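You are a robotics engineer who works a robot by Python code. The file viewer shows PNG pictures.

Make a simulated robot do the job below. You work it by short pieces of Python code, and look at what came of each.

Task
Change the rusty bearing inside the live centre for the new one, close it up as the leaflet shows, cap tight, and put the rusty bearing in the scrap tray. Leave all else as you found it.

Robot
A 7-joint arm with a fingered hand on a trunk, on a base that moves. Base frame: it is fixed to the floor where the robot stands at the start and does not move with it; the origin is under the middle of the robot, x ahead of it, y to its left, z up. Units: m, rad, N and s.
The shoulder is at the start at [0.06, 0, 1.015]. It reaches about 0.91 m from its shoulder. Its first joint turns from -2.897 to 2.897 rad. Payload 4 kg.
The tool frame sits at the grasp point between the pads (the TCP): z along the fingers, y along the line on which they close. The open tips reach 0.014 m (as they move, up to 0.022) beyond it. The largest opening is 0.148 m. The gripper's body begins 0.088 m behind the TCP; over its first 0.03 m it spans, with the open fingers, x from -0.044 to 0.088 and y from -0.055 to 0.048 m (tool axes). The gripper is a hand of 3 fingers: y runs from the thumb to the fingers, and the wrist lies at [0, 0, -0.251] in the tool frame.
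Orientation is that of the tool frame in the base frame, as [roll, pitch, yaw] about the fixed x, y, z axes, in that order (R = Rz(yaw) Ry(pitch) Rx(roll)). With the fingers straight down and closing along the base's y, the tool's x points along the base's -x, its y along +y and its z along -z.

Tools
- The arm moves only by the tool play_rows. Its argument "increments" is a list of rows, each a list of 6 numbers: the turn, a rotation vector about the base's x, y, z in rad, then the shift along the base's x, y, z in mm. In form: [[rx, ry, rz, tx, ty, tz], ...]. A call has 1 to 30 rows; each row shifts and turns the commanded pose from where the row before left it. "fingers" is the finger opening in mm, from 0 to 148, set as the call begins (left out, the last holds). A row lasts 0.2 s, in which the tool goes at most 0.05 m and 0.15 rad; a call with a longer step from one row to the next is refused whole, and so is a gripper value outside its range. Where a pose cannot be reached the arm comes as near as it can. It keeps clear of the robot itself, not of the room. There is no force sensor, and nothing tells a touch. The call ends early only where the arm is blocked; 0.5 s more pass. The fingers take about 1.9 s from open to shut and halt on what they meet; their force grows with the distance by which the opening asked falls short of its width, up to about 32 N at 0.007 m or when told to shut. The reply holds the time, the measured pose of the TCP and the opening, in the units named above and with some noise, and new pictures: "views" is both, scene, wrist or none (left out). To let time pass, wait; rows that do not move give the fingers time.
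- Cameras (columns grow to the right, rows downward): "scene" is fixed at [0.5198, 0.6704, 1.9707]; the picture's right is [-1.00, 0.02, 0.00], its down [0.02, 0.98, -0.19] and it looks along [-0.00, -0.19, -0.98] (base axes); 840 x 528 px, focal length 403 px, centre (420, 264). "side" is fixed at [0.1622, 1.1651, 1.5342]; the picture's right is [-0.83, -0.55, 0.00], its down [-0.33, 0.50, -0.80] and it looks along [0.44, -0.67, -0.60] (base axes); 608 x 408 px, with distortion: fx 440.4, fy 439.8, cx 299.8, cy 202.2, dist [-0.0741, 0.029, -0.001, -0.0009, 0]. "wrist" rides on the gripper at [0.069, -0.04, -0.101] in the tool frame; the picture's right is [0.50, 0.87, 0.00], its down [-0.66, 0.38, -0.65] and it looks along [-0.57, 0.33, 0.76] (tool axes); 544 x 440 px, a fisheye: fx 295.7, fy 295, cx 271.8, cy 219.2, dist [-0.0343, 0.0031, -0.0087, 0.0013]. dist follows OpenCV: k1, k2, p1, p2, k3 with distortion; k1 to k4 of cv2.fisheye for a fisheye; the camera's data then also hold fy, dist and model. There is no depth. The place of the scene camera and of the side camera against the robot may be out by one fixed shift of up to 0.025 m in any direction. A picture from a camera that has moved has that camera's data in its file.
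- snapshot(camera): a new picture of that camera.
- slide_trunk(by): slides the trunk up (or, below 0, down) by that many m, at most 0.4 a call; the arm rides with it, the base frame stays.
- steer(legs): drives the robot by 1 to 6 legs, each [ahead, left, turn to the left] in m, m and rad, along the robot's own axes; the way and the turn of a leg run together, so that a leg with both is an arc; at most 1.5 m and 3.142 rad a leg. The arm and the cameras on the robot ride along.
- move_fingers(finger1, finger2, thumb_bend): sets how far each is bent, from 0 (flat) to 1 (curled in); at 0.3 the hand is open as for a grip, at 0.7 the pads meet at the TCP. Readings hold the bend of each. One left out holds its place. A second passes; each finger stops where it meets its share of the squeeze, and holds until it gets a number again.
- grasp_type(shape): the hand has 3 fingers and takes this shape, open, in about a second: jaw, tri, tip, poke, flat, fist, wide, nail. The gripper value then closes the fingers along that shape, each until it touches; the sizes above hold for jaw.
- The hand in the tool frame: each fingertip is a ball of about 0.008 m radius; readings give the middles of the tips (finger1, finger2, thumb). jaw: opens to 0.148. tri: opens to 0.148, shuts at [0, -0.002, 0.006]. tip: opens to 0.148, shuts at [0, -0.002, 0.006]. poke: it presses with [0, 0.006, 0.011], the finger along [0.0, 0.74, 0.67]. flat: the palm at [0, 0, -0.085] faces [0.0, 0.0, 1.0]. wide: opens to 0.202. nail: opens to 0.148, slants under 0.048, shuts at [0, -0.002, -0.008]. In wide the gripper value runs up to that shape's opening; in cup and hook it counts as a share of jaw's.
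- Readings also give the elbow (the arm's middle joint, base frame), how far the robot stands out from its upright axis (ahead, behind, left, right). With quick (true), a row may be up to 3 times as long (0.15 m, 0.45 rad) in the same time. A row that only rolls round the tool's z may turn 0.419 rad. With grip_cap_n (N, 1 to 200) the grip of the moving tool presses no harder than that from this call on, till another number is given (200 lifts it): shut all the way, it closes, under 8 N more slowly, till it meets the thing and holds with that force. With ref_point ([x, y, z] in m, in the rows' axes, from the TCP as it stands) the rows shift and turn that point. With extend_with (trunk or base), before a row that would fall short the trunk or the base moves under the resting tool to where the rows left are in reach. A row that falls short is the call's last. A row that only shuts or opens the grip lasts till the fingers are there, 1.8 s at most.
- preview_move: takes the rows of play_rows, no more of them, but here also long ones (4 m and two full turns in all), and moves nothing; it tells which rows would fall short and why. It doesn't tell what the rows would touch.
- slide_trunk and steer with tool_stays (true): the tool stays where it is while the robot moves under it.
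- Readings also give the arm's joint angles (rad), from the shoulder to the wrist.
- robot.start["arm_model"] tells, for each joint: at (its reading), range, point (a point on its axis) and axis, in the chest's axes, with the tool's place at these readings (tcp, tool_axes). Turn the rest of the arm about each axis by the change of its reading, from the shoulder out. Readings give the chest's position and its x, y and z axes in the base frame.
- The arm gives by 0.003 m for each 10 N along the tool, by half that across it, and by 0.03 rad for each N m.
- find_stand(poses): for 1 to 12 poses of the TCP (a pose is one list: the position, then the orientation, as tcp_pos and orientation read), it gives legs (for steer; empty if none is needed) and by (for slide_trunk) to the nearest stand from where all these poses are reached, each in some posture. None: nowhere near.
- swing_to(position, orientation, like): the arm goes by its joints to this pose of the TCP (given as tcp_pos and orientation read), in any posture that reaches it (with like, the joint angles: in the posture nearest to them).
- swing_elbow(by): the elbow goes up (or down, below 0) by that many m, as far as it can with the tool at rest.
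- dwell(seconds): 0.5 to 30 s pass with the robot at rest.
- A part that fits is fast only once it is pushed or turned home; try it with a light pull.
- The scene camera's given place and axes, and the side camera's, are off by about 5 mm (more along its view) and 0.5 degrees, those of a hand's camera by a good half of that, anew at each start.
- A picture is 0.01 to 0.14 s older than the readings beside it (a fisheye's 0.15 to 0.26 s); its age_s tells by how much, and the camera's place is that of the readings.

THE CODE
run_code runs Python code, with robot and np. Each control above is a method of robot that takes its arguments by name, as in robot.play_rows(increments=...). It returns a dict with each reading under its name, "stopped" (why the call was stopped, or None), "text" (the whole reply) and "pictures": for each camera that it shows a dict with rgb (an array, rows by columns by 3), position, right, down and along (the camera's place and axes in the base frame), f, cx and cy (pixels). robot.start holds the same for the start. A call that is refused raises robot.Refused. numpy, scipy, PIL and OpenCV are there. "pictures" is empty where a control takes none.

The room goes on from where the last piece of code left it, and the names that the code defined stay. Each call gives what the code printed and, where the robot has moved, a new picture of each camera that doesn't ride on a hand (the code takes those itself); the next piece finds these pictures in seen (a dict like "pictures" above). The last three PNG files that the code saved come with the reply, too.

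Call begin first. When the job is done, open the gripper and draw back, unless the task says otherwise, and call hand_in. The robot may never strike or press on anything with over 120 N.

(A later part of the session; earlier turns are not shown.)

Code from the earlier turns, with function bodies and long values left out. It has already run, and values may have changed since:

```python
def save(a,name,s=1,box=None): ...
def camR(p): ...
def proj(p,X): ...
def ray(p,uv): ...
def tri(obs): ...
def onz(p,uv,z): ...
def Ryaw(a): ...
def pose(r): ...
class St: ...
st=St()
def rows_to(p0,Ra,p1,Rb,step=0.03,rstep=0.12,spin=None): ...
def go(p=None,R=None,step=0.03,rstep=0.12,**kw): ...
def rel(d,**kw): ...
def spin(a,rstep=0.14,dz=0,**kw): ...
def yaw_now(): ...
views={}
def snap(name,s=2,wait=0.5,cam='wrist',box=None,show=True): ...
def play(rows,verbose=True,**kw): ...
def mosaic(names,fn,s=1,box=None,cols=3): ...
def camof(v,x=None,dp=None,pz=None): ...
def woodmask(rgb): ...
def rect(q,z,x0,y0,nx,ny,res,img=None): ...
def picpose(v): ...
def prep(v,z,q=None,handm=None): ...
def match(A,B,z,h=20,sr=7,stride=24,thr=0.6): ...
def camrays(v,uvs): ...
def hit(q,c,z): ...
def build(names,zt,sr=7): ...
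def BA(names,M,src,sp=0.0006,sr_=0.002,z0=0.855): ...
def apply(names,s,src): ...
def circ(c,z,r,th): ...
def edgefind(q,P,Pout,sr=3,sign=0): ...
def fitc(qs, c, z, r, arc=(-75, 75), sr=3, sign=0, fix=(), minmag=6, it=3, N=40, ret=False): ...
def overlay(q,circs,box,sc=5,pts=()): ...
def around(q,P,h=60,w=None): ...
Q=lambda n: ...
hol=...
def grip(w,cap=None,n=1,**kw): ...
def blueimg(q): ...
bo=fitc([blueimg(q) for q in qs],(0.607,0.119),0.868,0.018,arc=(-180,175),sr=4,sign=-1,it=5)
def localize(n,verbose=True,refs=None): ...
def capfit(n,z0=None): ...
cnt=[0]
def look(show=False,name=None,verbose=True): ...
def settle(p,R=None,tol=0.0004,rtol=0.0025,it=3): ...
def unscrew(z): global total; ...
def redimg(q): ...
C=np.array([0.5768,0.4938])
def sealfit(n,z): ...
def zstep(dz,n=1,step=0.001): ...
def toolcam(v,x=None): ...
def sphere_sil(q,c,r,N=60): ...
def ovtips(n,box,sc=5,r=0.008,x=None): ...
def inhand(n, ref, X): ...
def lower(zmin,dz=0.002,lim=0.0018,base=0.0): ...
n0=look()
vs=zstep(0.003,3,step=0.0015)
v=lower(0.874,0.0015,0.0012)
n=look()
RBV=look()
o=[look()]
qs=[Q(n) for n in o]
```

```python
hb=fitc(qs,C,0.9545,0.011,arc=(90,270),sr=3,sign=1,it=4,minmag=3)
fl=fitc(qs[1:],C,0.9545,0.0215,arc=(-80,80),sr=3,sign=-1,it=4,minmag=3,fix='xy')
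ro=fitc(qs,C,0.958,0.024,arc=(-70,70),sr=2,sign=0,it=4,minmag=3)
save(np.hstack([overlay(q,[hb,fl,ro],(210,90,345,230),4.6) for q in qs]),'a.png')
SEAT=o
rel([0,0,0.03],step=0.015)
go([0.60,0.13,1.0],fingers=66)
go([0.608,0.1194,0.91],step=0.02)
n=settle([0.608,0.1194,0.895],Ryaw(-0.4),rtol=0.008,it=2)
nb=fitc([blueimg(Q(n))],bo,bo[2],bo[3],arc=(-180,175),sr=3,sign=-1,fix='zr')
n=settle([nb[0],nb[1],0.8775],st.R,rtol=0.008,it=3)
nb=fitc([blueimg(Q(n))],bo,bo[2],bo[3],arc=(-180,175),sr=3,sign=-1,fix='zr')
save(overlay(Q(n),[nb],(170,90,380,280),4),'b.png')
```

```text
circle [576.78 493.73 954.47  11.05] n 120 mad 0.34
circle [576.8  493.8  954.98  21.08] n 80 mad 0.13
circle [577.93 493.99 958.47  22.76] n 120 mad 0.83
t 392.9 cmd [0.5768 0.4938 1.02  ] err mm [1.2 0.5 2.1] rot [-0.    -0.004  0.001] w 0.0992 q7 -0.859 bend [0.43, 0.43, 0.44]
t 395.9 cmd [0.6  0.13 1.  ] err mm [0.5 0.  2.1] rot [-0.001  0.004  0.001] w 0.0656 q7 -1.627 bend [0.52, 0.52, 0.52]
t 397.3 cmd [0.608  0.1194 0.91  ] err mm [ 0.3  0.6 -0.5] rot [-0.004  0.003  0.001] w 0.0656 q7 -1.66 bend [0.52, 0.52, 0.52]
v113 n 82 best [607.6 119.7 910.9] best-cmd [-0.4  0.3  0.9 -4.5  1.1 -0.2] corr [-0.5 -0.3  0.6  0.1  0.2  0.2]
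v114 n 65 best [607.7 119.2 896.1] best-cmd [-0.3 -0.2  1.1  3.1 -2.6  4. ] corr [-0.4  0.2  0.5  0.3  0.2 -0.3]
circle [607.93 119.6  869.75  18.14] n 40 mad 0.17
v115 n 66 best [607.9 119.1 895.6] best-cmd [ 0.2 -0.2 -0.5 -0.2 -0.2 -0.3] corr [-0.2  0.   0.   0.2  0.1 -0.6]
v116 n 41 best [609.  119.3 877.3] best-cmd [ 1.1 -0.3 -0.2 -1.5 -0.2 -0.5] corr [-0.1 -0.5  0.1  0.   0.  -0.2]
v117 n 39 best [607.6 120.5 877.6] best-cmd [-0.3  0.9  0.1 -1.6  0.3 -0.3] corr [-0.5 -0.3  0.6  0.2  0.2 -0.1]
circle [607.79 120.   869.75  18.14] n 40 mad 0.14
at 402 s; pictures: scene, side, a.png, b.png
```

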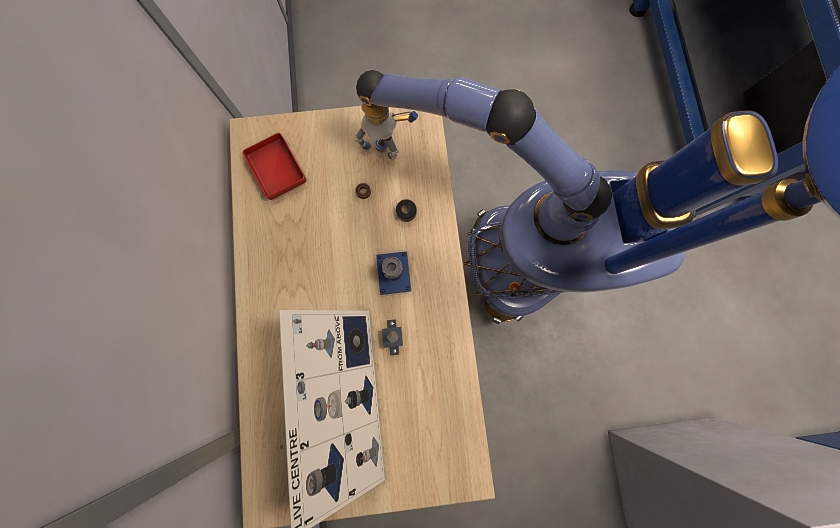

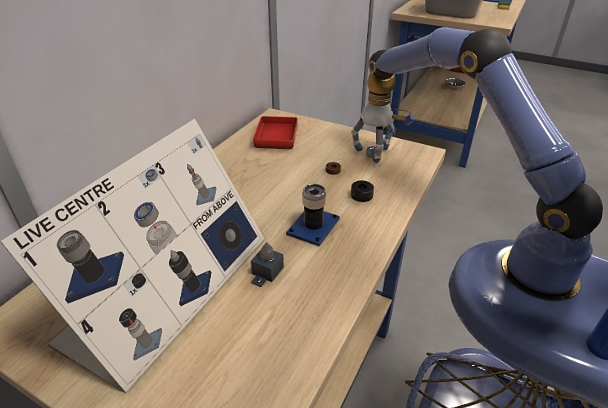

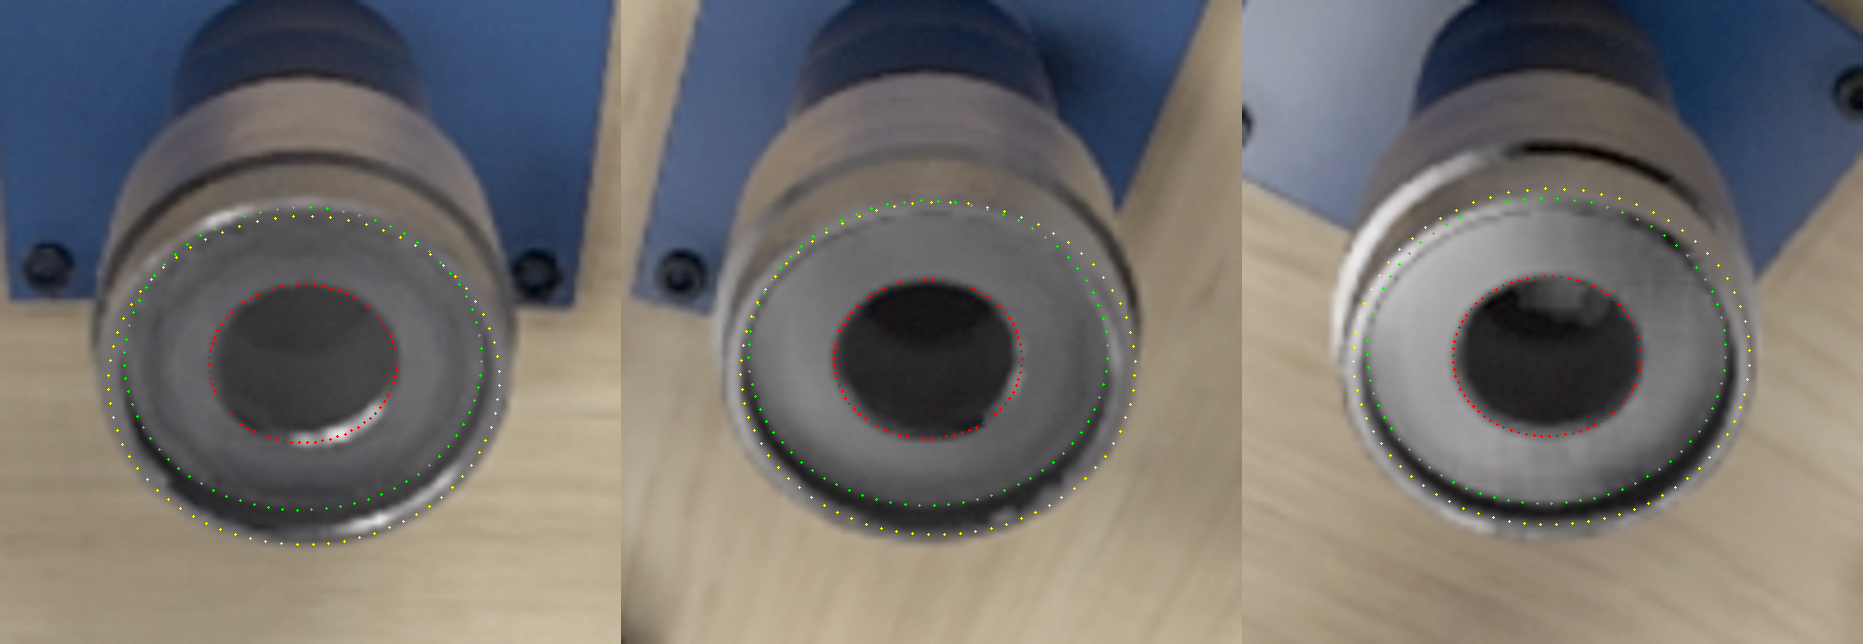

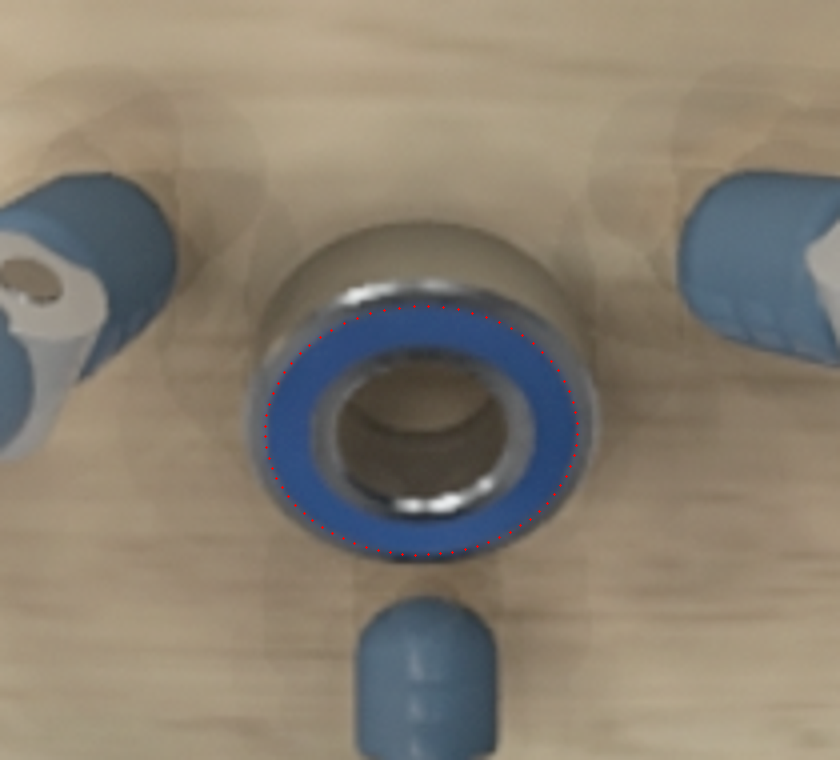

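```python
grip(54);grip(0,cap=12,n=2);grip(0,n=2)
NB0=look();nb0=fitc([blueimg(Q(NB0))],nb,bo[2],bo[3],arc=(-180,175),sr=3,sign=-1,fix='zr')
print('offset',np.round((nb0[:3]-views[NB0]['best'][0])*1000,2))
rel([0,0,0.02],step=0.004)
go([0.605,0.14,1.02],step=0.02)
go([C[0],C[1],1.02],step=0.025)
go([C[0],C[1],0.992],step=0.008)
def nbfit(n):
    X=inhand(n,NB0,nb0[:3]);a=fitc([blueimg(Q(n))],X,X[2],bo[3],arc=(-180,175),sr=3,sign=-1,fix='zr')
    print('pred',np.round(X*1000,2),'off seat',np.round((a[:2]-hb[:2])*1000,2),'bottom',a[2]-0.0162);return a
n=look();a=nbfit(n)
save(np.hstack([overlay(Q(NB0),[nb0],(190,90,360,260),5),overlay(Q(n),[a,[hb[0],hb[1],0.9586,0.0213]],(190,90,360,260),5)]),'b.png')
```

```text
t 402.5 grip 54 -> 0.0531 [0.56, 0.56, 0.56] [[30.2, 17.5, 6.0], [-30.0, 17.3, 6.3], [0.0, -34.8, 5.2]]
t 403.9 grip 0 -> 0.0362 [0.6, 0.59, 0.61] [[24.0, 13.7, 5.7], [-23.9, 14.2, 5.8], [0.3, -23.5, 5.7]]
t 404.4 grip 0 -> 0.0362 [0.6, 0.59, 0.61] [[24.0, 13.7, 5.7], [-23.9, 14.2, 5.8], [0.3, -23.5, 5.7]]
v118 n 49 best [607.7 120.2 877.3] best-cmd [ 0.1 -0.2 -0.4 -0.  -0.   0.1] corr [-0.5 -0.5  0.7  0.2  0.2 -0. ]
circle [608.83 122.23 869.75  18.14] n 40 mad 0.12
offset [ 1.14  2.01 -7.52]
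t 406.2 cmd [0.6076 0.1205 0.8976] err mm [-1.3 -0.7  1.7] rot [ 0.001 -0.002  0.001] w 0.036 q7 -1.669 bend [0.6, 0.59, 0.61]
t 408.0 cmd [0.605 0.14  1.02 ] err mm [-0.4 -0.8  0. ] rot [-0.    -0.001  0.003] w 0.036 q7 -1.613 bend [0.6, 0.59, 0.61]
t 411.5 cmd [0.5768 0.4938 1.02  ] err mm [-0.8  0.  -0.4] rot [-0.    -0.001  0.001] w 0.036 q7 -0.878 bend [0.6, 0.59, 0.61]
t 412.7 cmd [0.5768 0.4938 0.992 ] err mm [-1.3 -1.9  1.5] rot [ 0.001 -0.002  0.001] w 0.036 q7 -0.883 bend [0.6, 0.59, 0.61]
v119 n 254 best [576.1 492.5 992.6] best-cmd [-0.7 -1.3  0.6  1.  -1.   0.2] corr [ 0.4 -0.1  0.1 -0.  -0.3 -0.2]
circle [577.45 494.81 985.09  18.14] n 40 mad 0.11
pred [577.23 494.53 985.09] off seat [0.67 1.08] bottom 0.9688900456099714
at 413 s; pictures: scene, side, b.png
```

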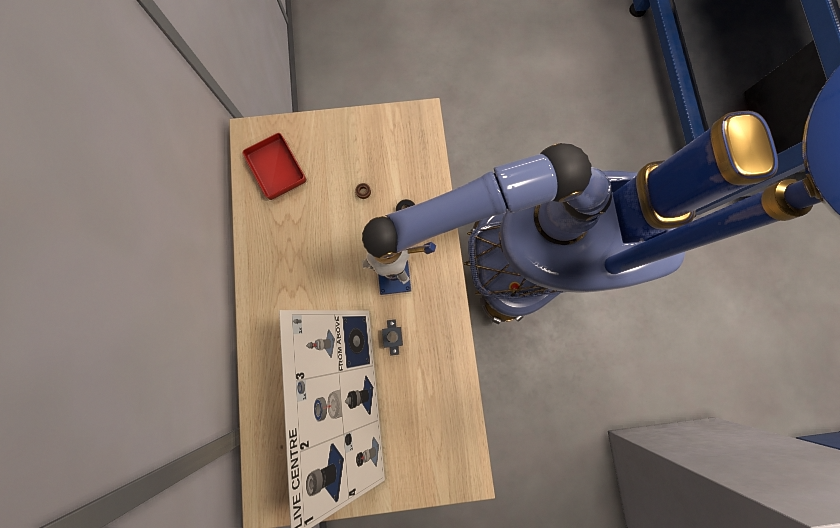

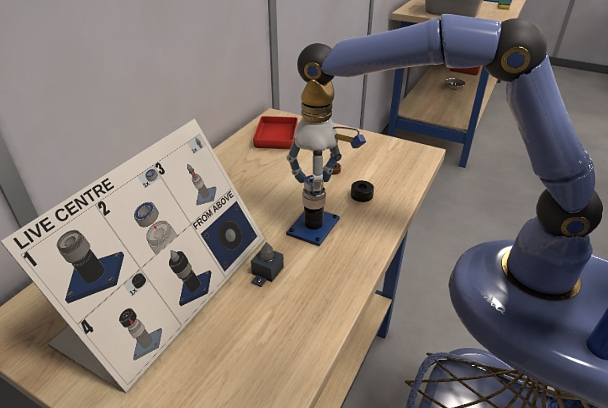

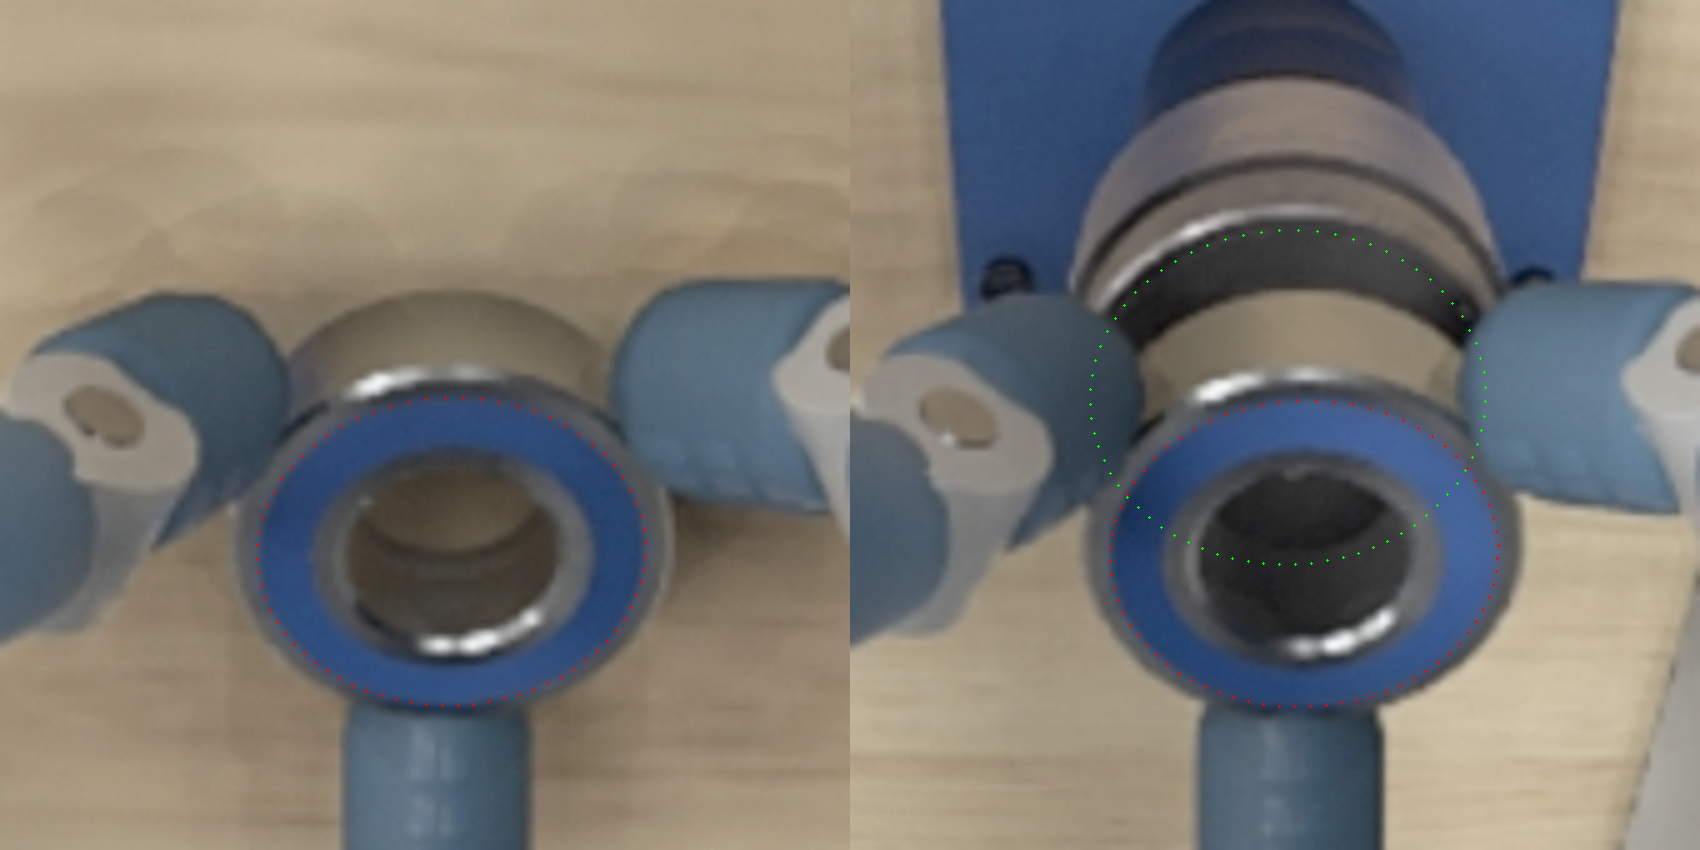

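```python
rel([-0.0007,-0.0011,-0.006],step=0.002);n=look();a=nbfit(n)
d=hb[:2]-a[:2];rel([d[0]*0.8,d[1]*0.8,0.9603-(a[2]-0.0162)],step=0.001);n=look();a=nbfit(n)
save(overlay(Q(n),[a,[hb[0],hb[1],0.9586,0.0213]],(190,90,360,260),5),'b.png')
```

```text
t 414.2 cmd [0.5761 0.4927 0.986 ] err mm [-0.7 -1.6  0.4] rot [ 0.001 -0.002  0.001] w 0.036 q7 -0.885 bend [0.6, 0.59, 0.61]
v120 n 268 best [575.6 491.5 985.9] best-cmd [-0.5 -1.2 -0.1  0.3  0.   0.1] corr [ 0.4 -0.2 -0.2 -0.2 -0.4  0.6]
circle [576.96 493.86 978.37  18.14] n 40 mad 0.15
pred [576.73 493.53 978.37] off seat [0.18 0.13] bottom 0.9621675877157948
t 415.4 cmd [0.576  0.4926 0.9841] err mm [-0.3 -1.  -0.1] rot [ 0.001 -0.002  0.001] w 0.036 q7 -0.883 bend [0.6, 0.59, 0.61]
v121 n 282 best [575.2 491.4 984. ] best-cmd [-0.7 -1.1 -0.1  0.5 -0.9  0.1] corr [-0.3 -0.2  0.1 -0.1  0.1 -0.1]
circle [576.6  493.75 976.47  18.14] n 40 mad 0.15
pred [576.37 493.46 976.47] off seat [-0.18  0.02] bottom 0.9602746681664514
at 416 s; pictures: scene, side, b.png
```

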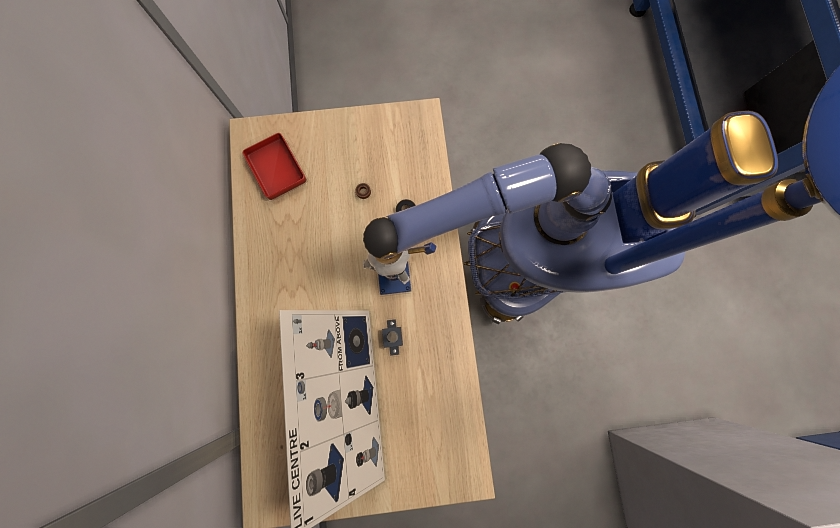

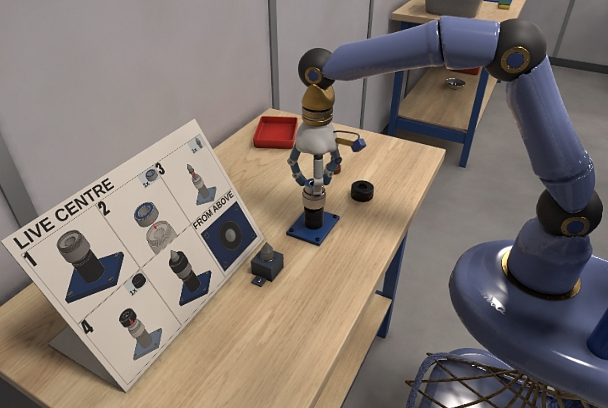

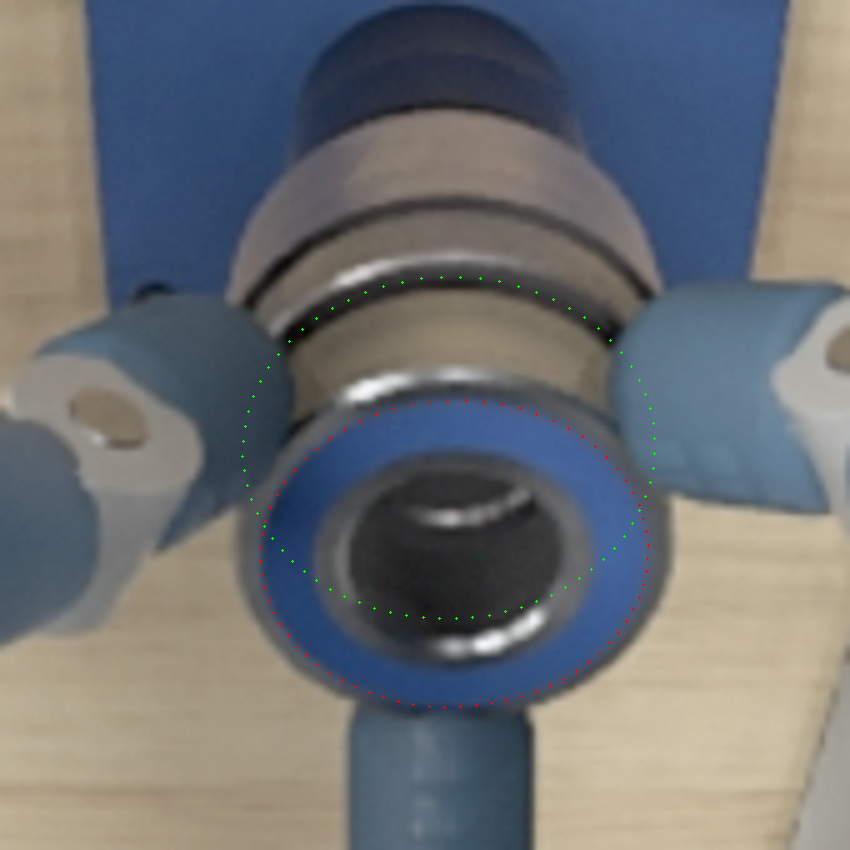

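```python
v=lower(0.9735,0.0015,0.003)
a=nbfit(v)
save(overlay(Q(v),[a,[hb[0],hb[1],0.9707,bo[3]]],(190,90,360,260),5),'b.png')
```

```text
v122 cmd z 982.6 best [575.4 491.5 983.4] dz 0.8 w 0.036
v123 cmd z 981.1 best [575.  491.7 981.4] dz 0.3 w 0.035
v124 cmd z 979.6 best [575.2 491.3 979.7] dz 0.1 w 0.035
v125 cmd z 978.1 best [575.3 491.5 979.2] dz 1.0 w 0.035
v126 cmd z 976.6 best [574.8 491.5 978.5] dz 1.9 w 0.0348
v127 cmd z 975.1 best [574.9 491.6 978.1] dz 3.0 w 0.0351
contact
circle [576.42 494.11 970.63  18.14] n 40 mad 0.11
pred [576.03 493.64 970.63] off seat [-0.36  0.39] bottom 0.9544296807043672
at 423 s; pictures: scene, side, b.png
```

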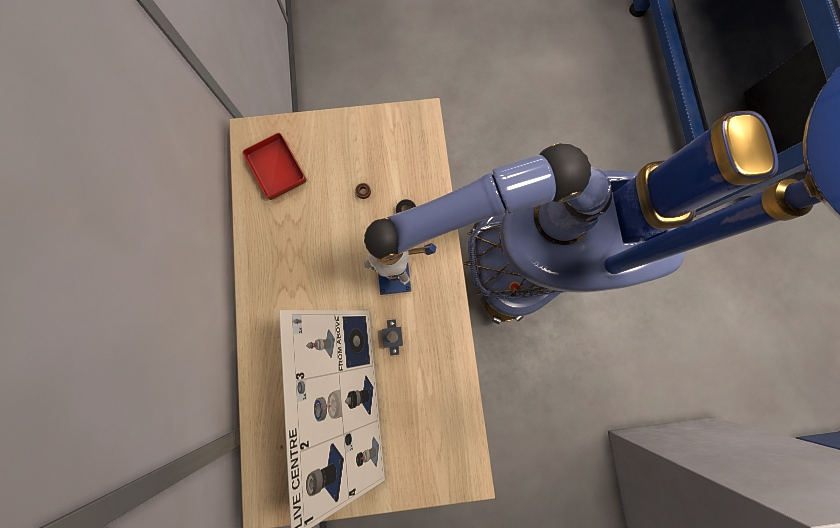

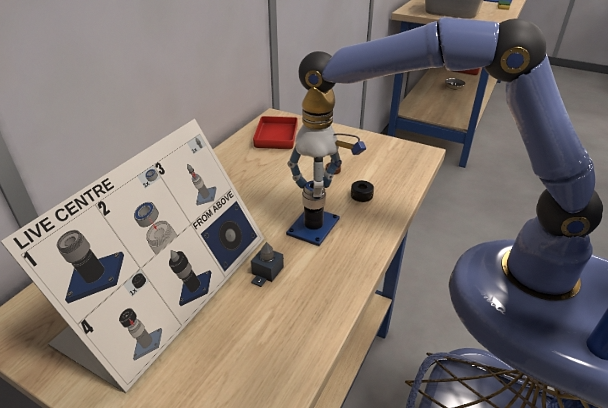

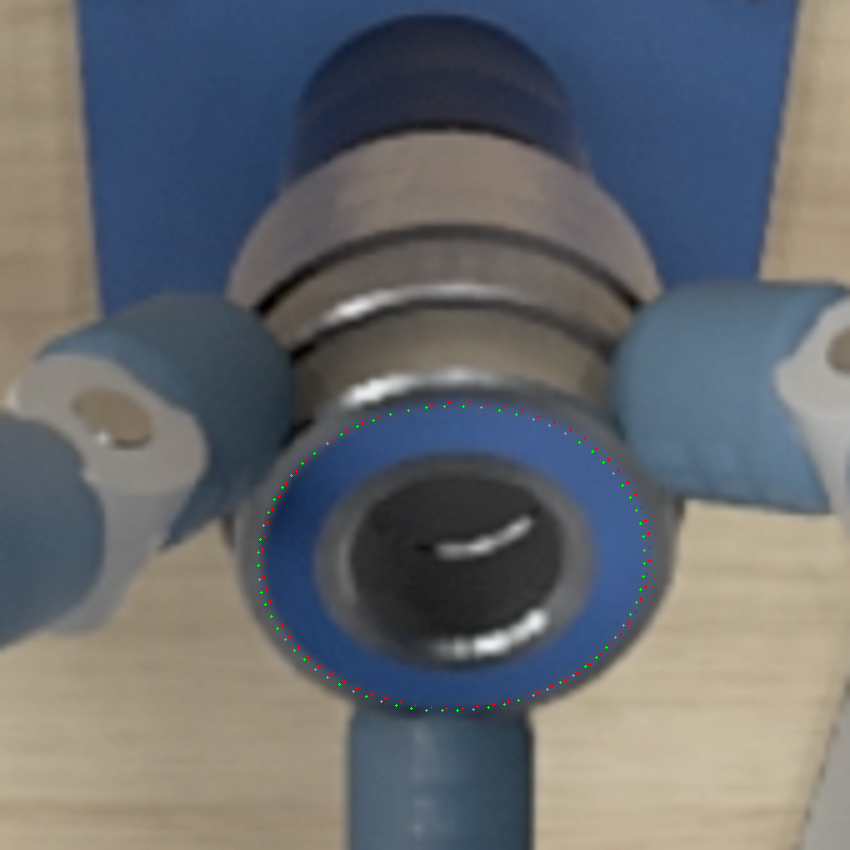

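```python
rel([0,0,0.0025],verbose=False)
grip(75)
rel([0,0,0.015],step=0.005)
o=[look()]
spin(-1.5,rstep=0.2);o.append(look())
spin(-1.5,rstep=0.2);o.append(look())
spin(3.0,rstep=0.2)
qs=[Q(n) for n in o]
nbs=fitc([blueimg(q) for q in qs],C,0.9707,bo[3],arc=(-180,175),sr=3,sign=-1)
for q in qs: fitc([blueimg(q)],nbs,nbs[2],nbs[3],arc=(-180,175),sr=3,sign=-1,fix='r')
save(np.hstack([overlay(q,[nbs],(210,90,345,230),4.6) for q in qs]),'a.png')
```

```text
t 424.7 grip 75 -> 0.0745 [0.5, 0.5, 0.5] [[38.8, 22.4, 6.0], [-38.8, 22.8, 5.7], [0.4, -46.2, 6.5]]
t 425.7 cmd [0.576  0.4926 0.9926] err mm [-1.  -1.6  0.5] rot [ 0.001 -0.002  0.001] w 0.0747 q7 -0.883 bend [0.5, 0.5, 0.5]
v128 n 277 best [575.1 491.1 993.5] best-cmd [-0.9 -1.5  0.9  1.  -0.8  0.2] corr [-0.  -0.2 -0.1  0.1 -0.1 -0.4]
t 428.2 cmd [0.576  0.4926 0.9926] err mm [-1.5 -1.4  0.2] rot [ 0.003 -0.001 -0.002] w 0.0748 q7 0.539 bend [0.5, 0.5, 0.5]
v129 n 324 best [574.6 491.8 993.6] best-cmd [-1.3 -0.8  0.9  0.7  0.9  0.2] corr [-0.5  0.   1.   0.1  0.4 -0.2]
t 430.6 cmd [0.576  0.4926 0.9926] err mm [-1.1  0.   1.5] rot [ 0.    -0.003  0.001] w 0.0748 q7 1.922 bend [0.5, 0.5, 0.5]
v130 n 380 best [574.9 492.5 993.1] best-cmd [-1.1 -0.1  0.5 -0.7 -2.5  1.1] corr [-0.   0.4 -0.9 -0.2 -0.6 -2.3]
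t 434.6 cmd [0.576  0.4926 0.9926] err mm [-1.2 -0.4  1.8] rot [0.    0.    0.009] w 0.0748 q7 -0.892 bend [0.5, 0.5, 0.5]
circle [576.85 494.01 970.7   18.17] n 120 mad 0.33
circle [576.18 494.22 971.26  18.17] n 40 mad 0.19
circle [576.98 494.1  970.84  18.17] n 40 mad 0.17
circle [576.24 493.57 969.74  18.17] n 40 mad 0.14
at 435 s; pictures: scene, side, a.png
```

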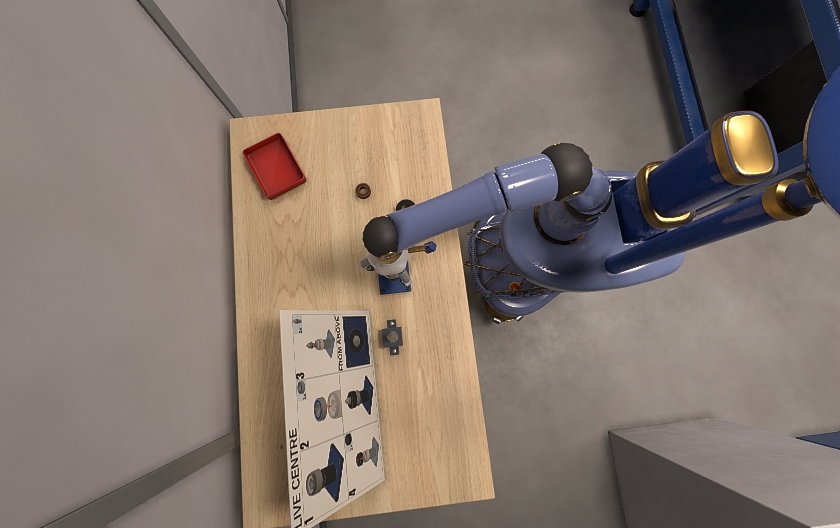

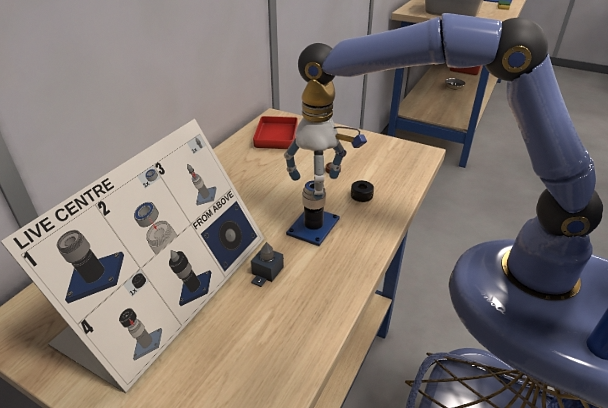

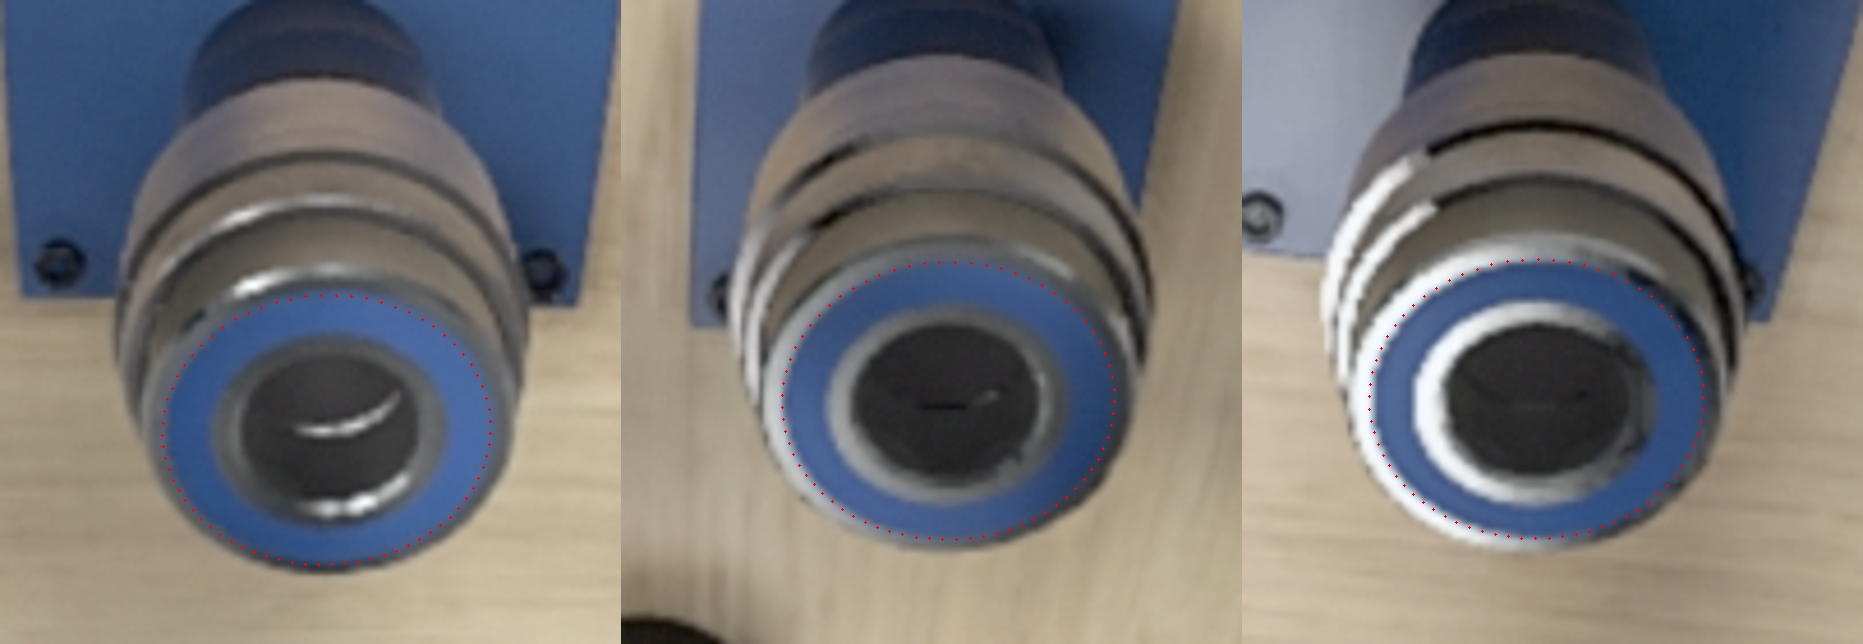

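```python
st.p=st.p+np.array([-0.001,-0.001,0.0007])
rel([0,0,0.03],step=0.015)
go([hol[0],hol[1],1.01],fingers=50,step=0.025)
go([hol[0],hol[1],0.935],step=0.015)
n=look();q=Q(n)
cs=fitc([q],hol,0.8946,0.01512,arc=(90,270),sr=3,sign=-1,fix='zr',minmag=2)
n=settle([cs[0],cs[1],0.9178],Ryaw(-0.4),rtol=0.008,it=3)
SQ0=n
grip(34);grip(0,cap=14,n=2);grip(0,n=2)
SQ1=look()
vs=zstep(0.004,2,step=0.002)
save(np.hstack([overlay(Q(k),[cs],(220,120,335,250),5) for k in (SQ0,SQ1,vs[-1])]),'a.png')
```

```text
t 435.4 cmd [0.575  0.4916 1.0233] err mm [-0.8 -1.   0.8] rot [-0.001  0.003  0.006] w 0.0748 q7 -0.887 bend [0.5, 0.5, 0.5]
t 437.3 cmd [0.5798 0.665  1.01  ] err mm [ 0.  -1.3  0.1] rot [-0.004  0.003  0.003] w 0.0507 q7 -0.579 bend [0.57, 0.57, 0.56]
t 438.7 cmd [0.5798 0.665  0.935 ] err mm [-0.3  0.4  1.7] rot [-0.001  0.002  0.006] w 0.0507 q7 -0.578 bend [0.57, 0.57, 0.56]
v131 n 137 best [580.6 665.2 935.8] best-cmd [ 0.8  0.1  0.8 -0.7  2.7  4.4] corr [ 0.7 -0.5 -0.3 -0.2 -0.3 -0.8]
circle [579.54 664.03 894.6   15.12] n 40 mad 0.15
v132 n 137 best [580.6 665.1 935.9] best-cmd [ 0.8  0.1  0.9 -0.8  2.7  4.4] corr [ 0.7 -0.6 -0.3 -0.3 -0.2 -0.8]
v133 n 116 best [578.8 663.6 917.4] best-cmd [-0.8 -0.4 -0.4  0.8 -0.6 -0.7] corr [ 0.2 -0.2  0.2  0.1  0.  -0.6]
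v134 n 115 best [579.9 663.7 918.5] best-cmd [ 0.4 -0.3  0.7 -0.4 -0.3 -0.9] corr [ 0.8 -0.6 -0.2 -0.1 -0.2 -0.4]
t 443.0 grip 34 -> 0.0338 [0.62, 0.62, 0.61] [[20.1, 11.1, 5.2], [-21.9, 12.0, 5.3], [0.2, -23.1, 4.9]]
t 444.2 grip 0 -> 0.0168 [0.65, 0.65, 0.66] [[15.7, 8.6, 6.6], [-14.6, 9.6, 6.3], [-0.1, -17.4, 6.3]]
t 444.7 grip 0 -> 0.0171 [0.65, 0.65, 0.65] [[15.7, 8.6, 6.6], [-14.6, 9.6, 6.3], [-0.1, -17.4, 6.3]]
v135 n 119 best [580.  663.8 918. ] best-cmd [ 0.1  0.  -0.5 -0.   0.1 -0.1] corr [ 0.7  0.  -0.6 -0.1 -0.2 -0.4]
v136 cmd z 922.5 best [580.4 664.3 921.4] dz -1.1 w 0.0171
v137 cmd z 926.5 best [580.1 664.6 925.6] dz -0.9 w 0.0171
at 448 s; pictures: scene, side, a.png
```

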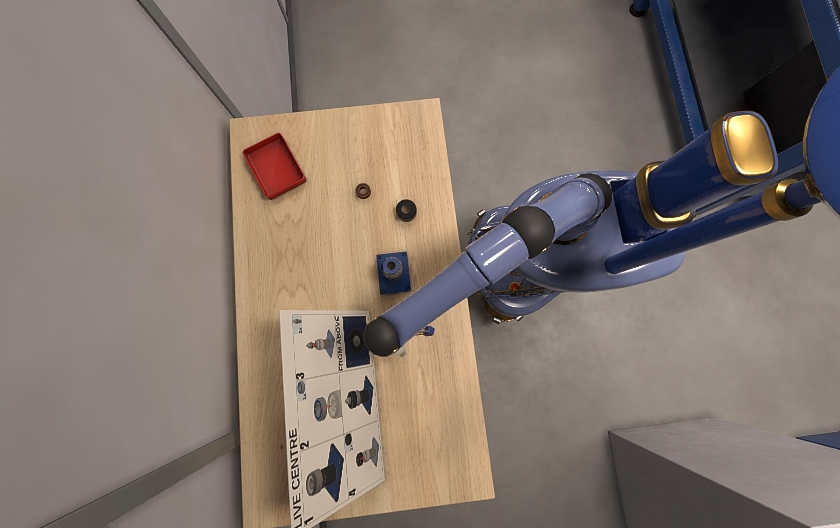

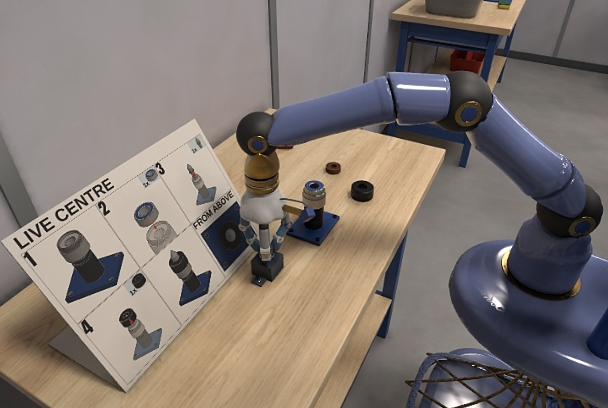

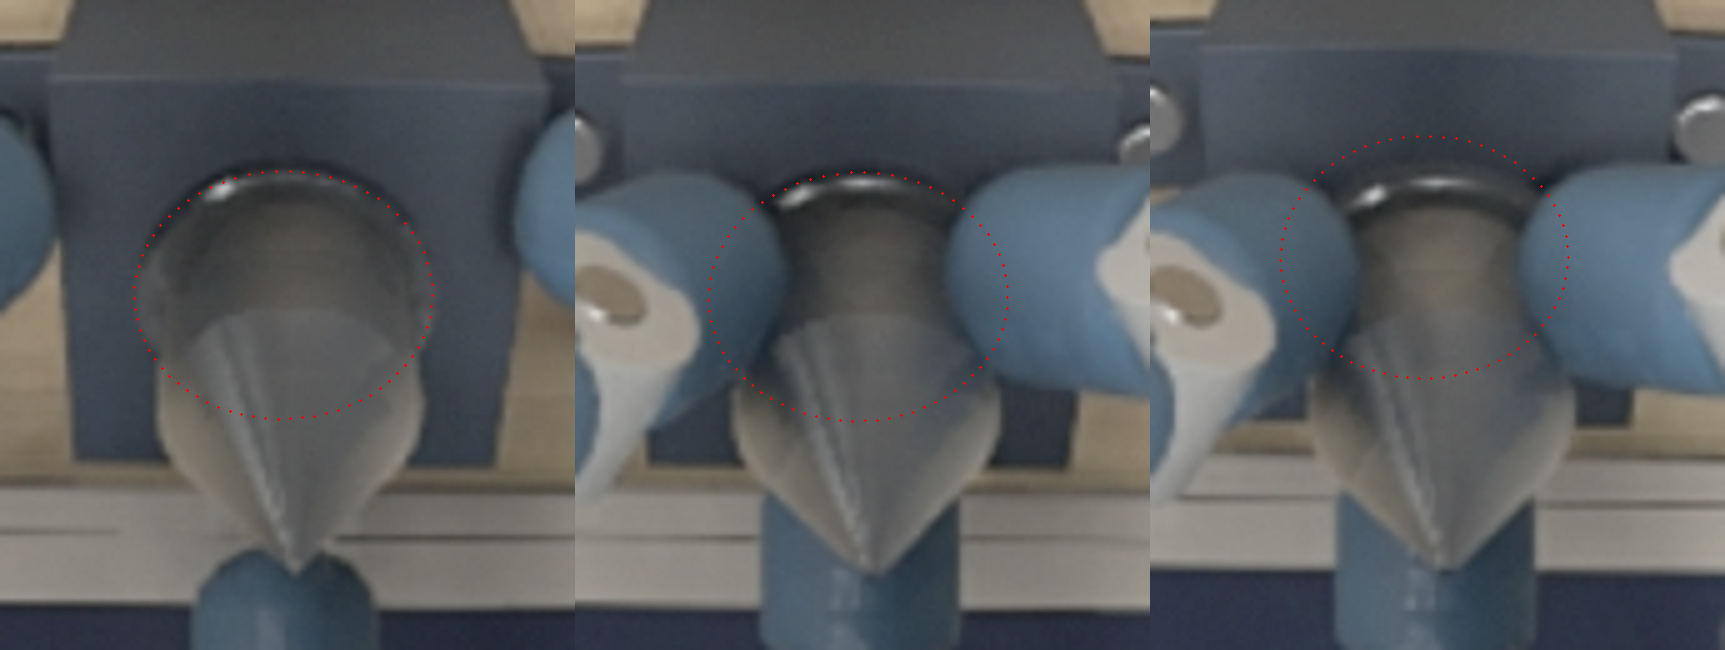

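```python
rel([0,0,0.04],step=0.004)
go([hol[0],hol[1],1.06],step=0.02)
go([C[0],C[1],1.06],step=0.02)
go([C[0],C[1],1.043],step=0.005)
def shankfit(n):
    q=Q(n);E=inhand(n,SQ1,[cs[0],cs[1],0.8913-0.0333])
    e=fitc([q],E,E[2],0.0098,arc=(115,245),sr=3,sign=0,fix='zr',minmag=2)
    b=fitc([blueimg(q)],nbs,nbs[2],nbs[3],arc=(80,280),sr=3,sign=-1,fix='zr')
    print('pred',np.round(E*1000,2),'off',np.round((e[:2]-b[:2])*1000,2),'gap',round((e[2]-nbs[2])*1000,1))
    return e,b,E
n=look();e,b,E=shankfit(n)
save(overlay(Q(n),[e,b,[b[0],b[1],b[2],0.0102]],(220,80,335,250),7,[inhand(n,SQ1,[cs[0],cs[1],0.8913+0.0424])]),'a.png')
```

```text
t 450.0 cmd [0.5799 0.6637 0.9665] err mm [-0.4  0.9 -1. ] rot [ 0.001 -0.001  0.001] w 0.0171 q7 -0.569 bend [0.65, 0.66, 0.65]
t 451.5 cmd [0.5798 0.665  1.06  ] err mm [-0.2  2.5 -1.9] rot [ 0.002 -0.001  0.001] w 0.017 q7 -0.567 bend [0.65, 0.66, 0.65]
t 453.6 cmd [0.5768 0.4938 1.06  ] err mm [ 0.1  1.8 -0.1] rot [0.003 0.    0.001] w 0.017 q7 -0.871 bend [0.65, 0.66, 0.65]
t 454.8 cmd [0.5768 0.4938 1.043 ] err mm [-0.2  3.  -1.5] rot [0.002 0.001 0.002] w 0.017 q7 -0.867 bend [0.65, 0.66, 0.65]
v138 n 464 best [ 576.8  495.9 1041.5] best-cmd [ 0.   2.1 -1.5  1.  -0.5 -0. ] corr [ 0.4 -0.4 -0.9  0.2  0.  -0.8]
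circle [577.71 496.2  981.45   9.8 ] n 40 mad 0.12
circle [576.26 494.44 970.7   18.17] n 40 mad 0.07
pred [576.36 496.17 981.45] off [1.45 1.76] gap 10.8
at 455 s; pictures: scene, side, a.png
```

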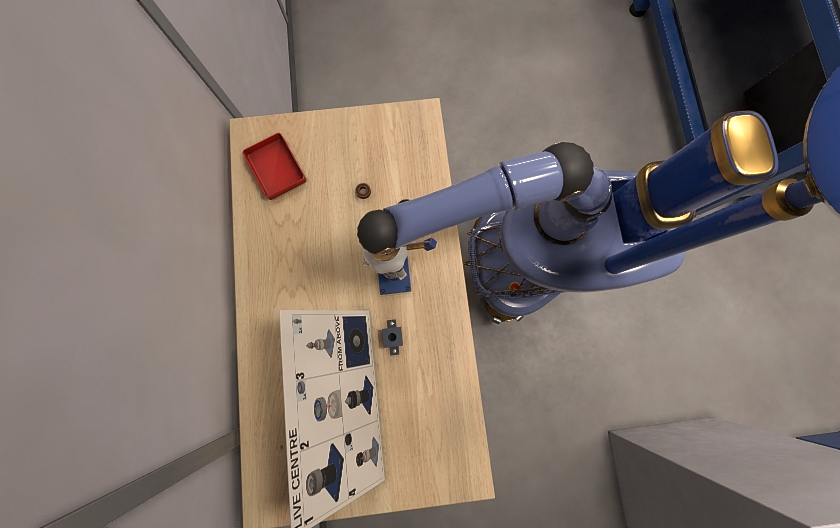

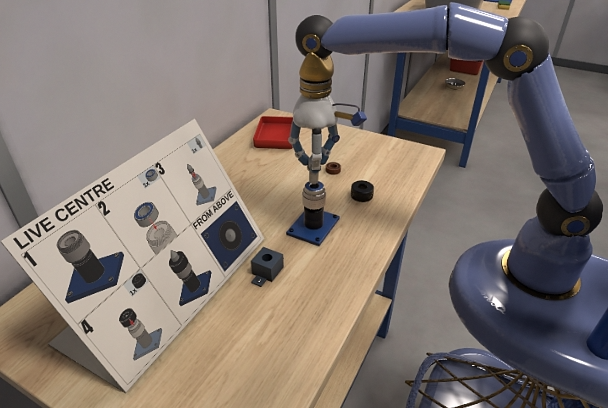

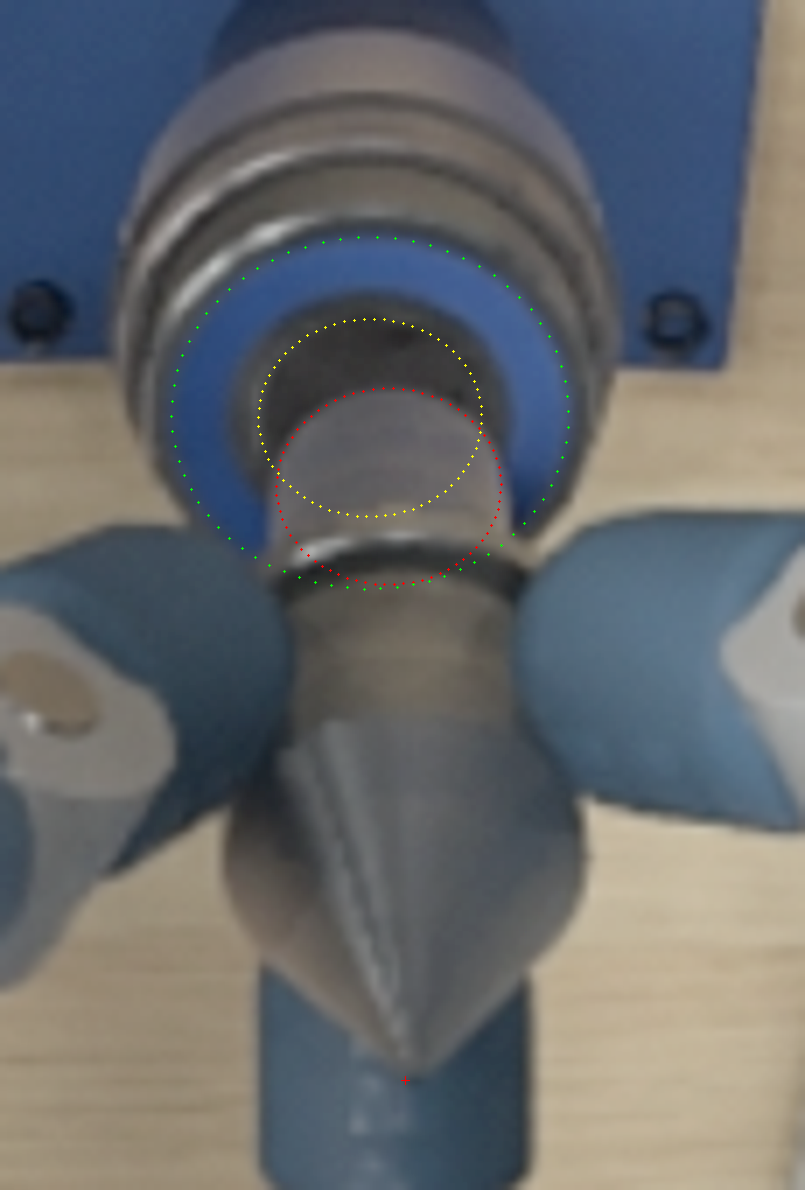

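```python
rel([-0.0007,-0.0018,-0.007],step=0.002);n=look();e,b,E=shankfit(n)
save(overlay(Q(n),[e,b,[b[0],b[1],b[2],0.0102]],(220,80,335,250),7),'a.png')
```

```text
t 456.6 cmd [0.5761 0.492  1.036 ] err mm [ 1.   0.7 -2.3] rot [ 0.002 -0.001  0.002] w 0.017 q7 -0.873 bend [0.65, 0.66, 0.65]
v139 n 509 best [ 576.6  493.1 1035.2] best-cmd [ 0.5  1.1 -0.8  1.7 -0.1 -0. ] corr [-0.3 -0.1  0.5  0.3 -0.2 -1.7]
circle [577.42 493.46 975.12   9.8 ] n 40 mad 0.08
circle [576.34 494.24 970.7   18.17] n 40 mad 0.06
pred [576.09 493.46 975.12] off [ 1.08 -0.78] gap 4.4
at 457 s; pictures: scene, side, a.png
```

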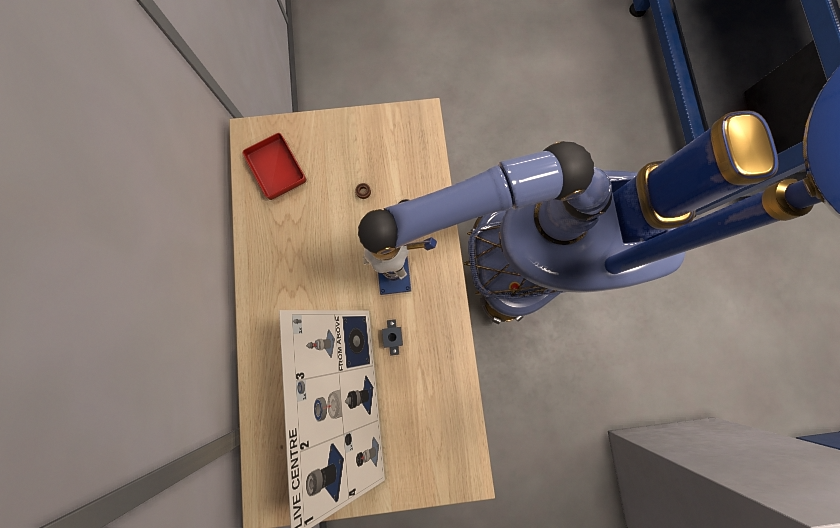

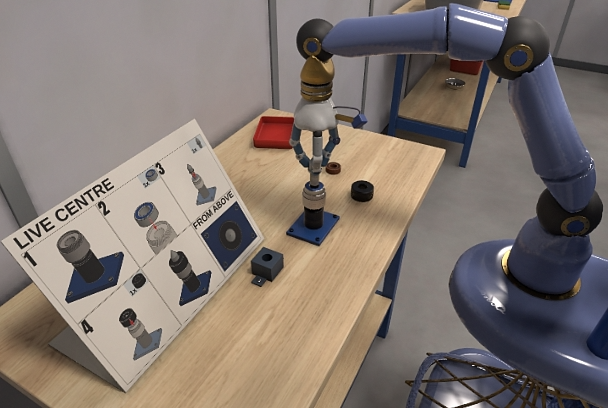

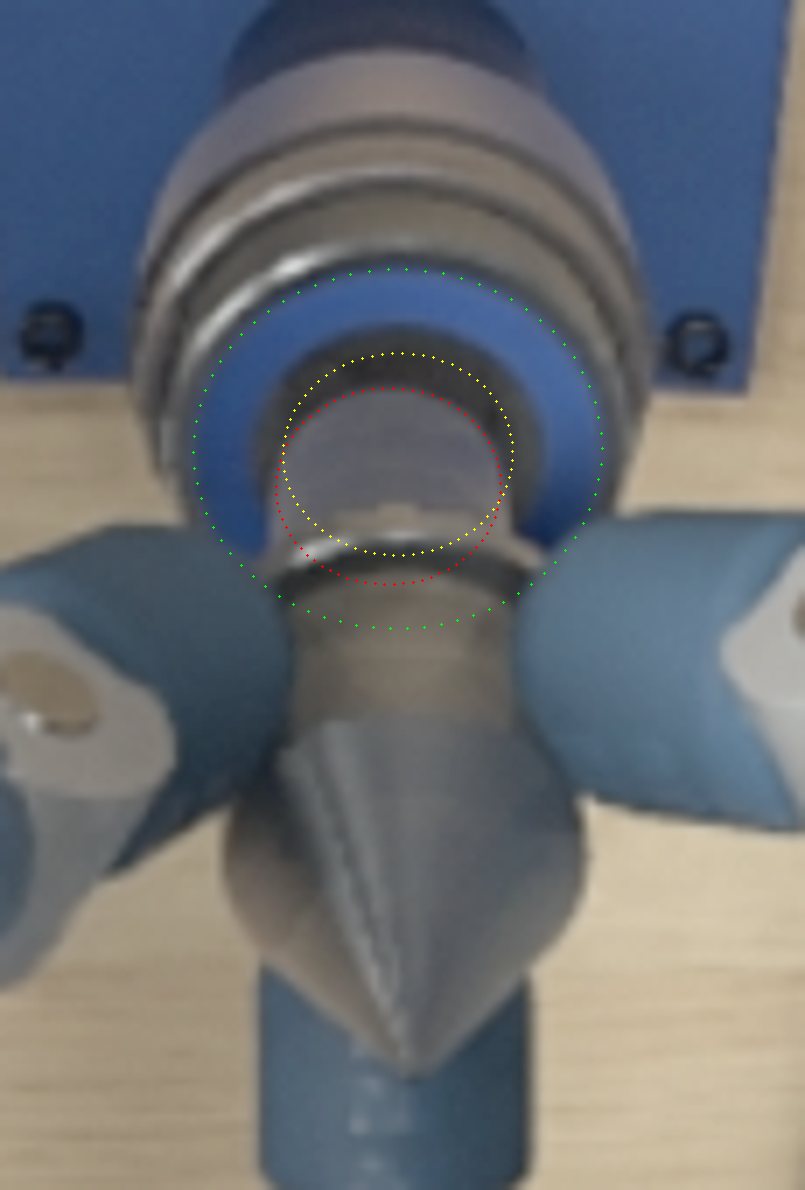

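```python
rel([-0.0003,0.0007,-0.002],verbose=False);n=look();e,b,E=shankfit(n)
v=lower(1.020,0.002,0.002,base=-0.0008)
mosaic([n,'v%d'%(cnt[0]-3),v],'m.png',5,(220,80,335,250),cols=3)
```

```text
v140 n 489 best [ 575.8  494.  1032.9] best-cmd [ 0.   1.3 -1.1  1.5 -0.1 -0.1] corr [-0.  -0.5 -0.5 -0.3 -0.5 -1.7]
circle [576.37 493.93 972.82   9.8 ] n 40 mad 0.13
circle [576.37 494.32 970.7   18.17] n 40 mad 0.07
pred [575.34 494.31 972.82] off [-0.   -0.39] gap 2.1
v141 cmd z 1032.0 best [ 576.   494.2 1031.5] dz -0.5 w 0.0182
v142 cmd z 1030.0 best [ 576.3  493.3 1029.6] dz -0.4 w 0.0182
v143 cmd z 1028.0 best [ 576.1  493.7 1027.1] dz -0.9 w 0.0182
v144 cmd z 1026.0 best [ 576.   494.1 1024.7] dz -1.3 w 0.0186
v145 cmd z 1024.0 best [ 575.3  494.2 1023.4] dz -0.6 w 0.0174
v146 cmd z 1022.0 best [ 575.9  494.3 1020.9] dz -1.1 w 0.0174
v147 cmd z 1020.0 best [ 576.4  493.7 1019.1] dz -0.9 w 0.0175
at 467 s; pictures: scene, side, m.png
```

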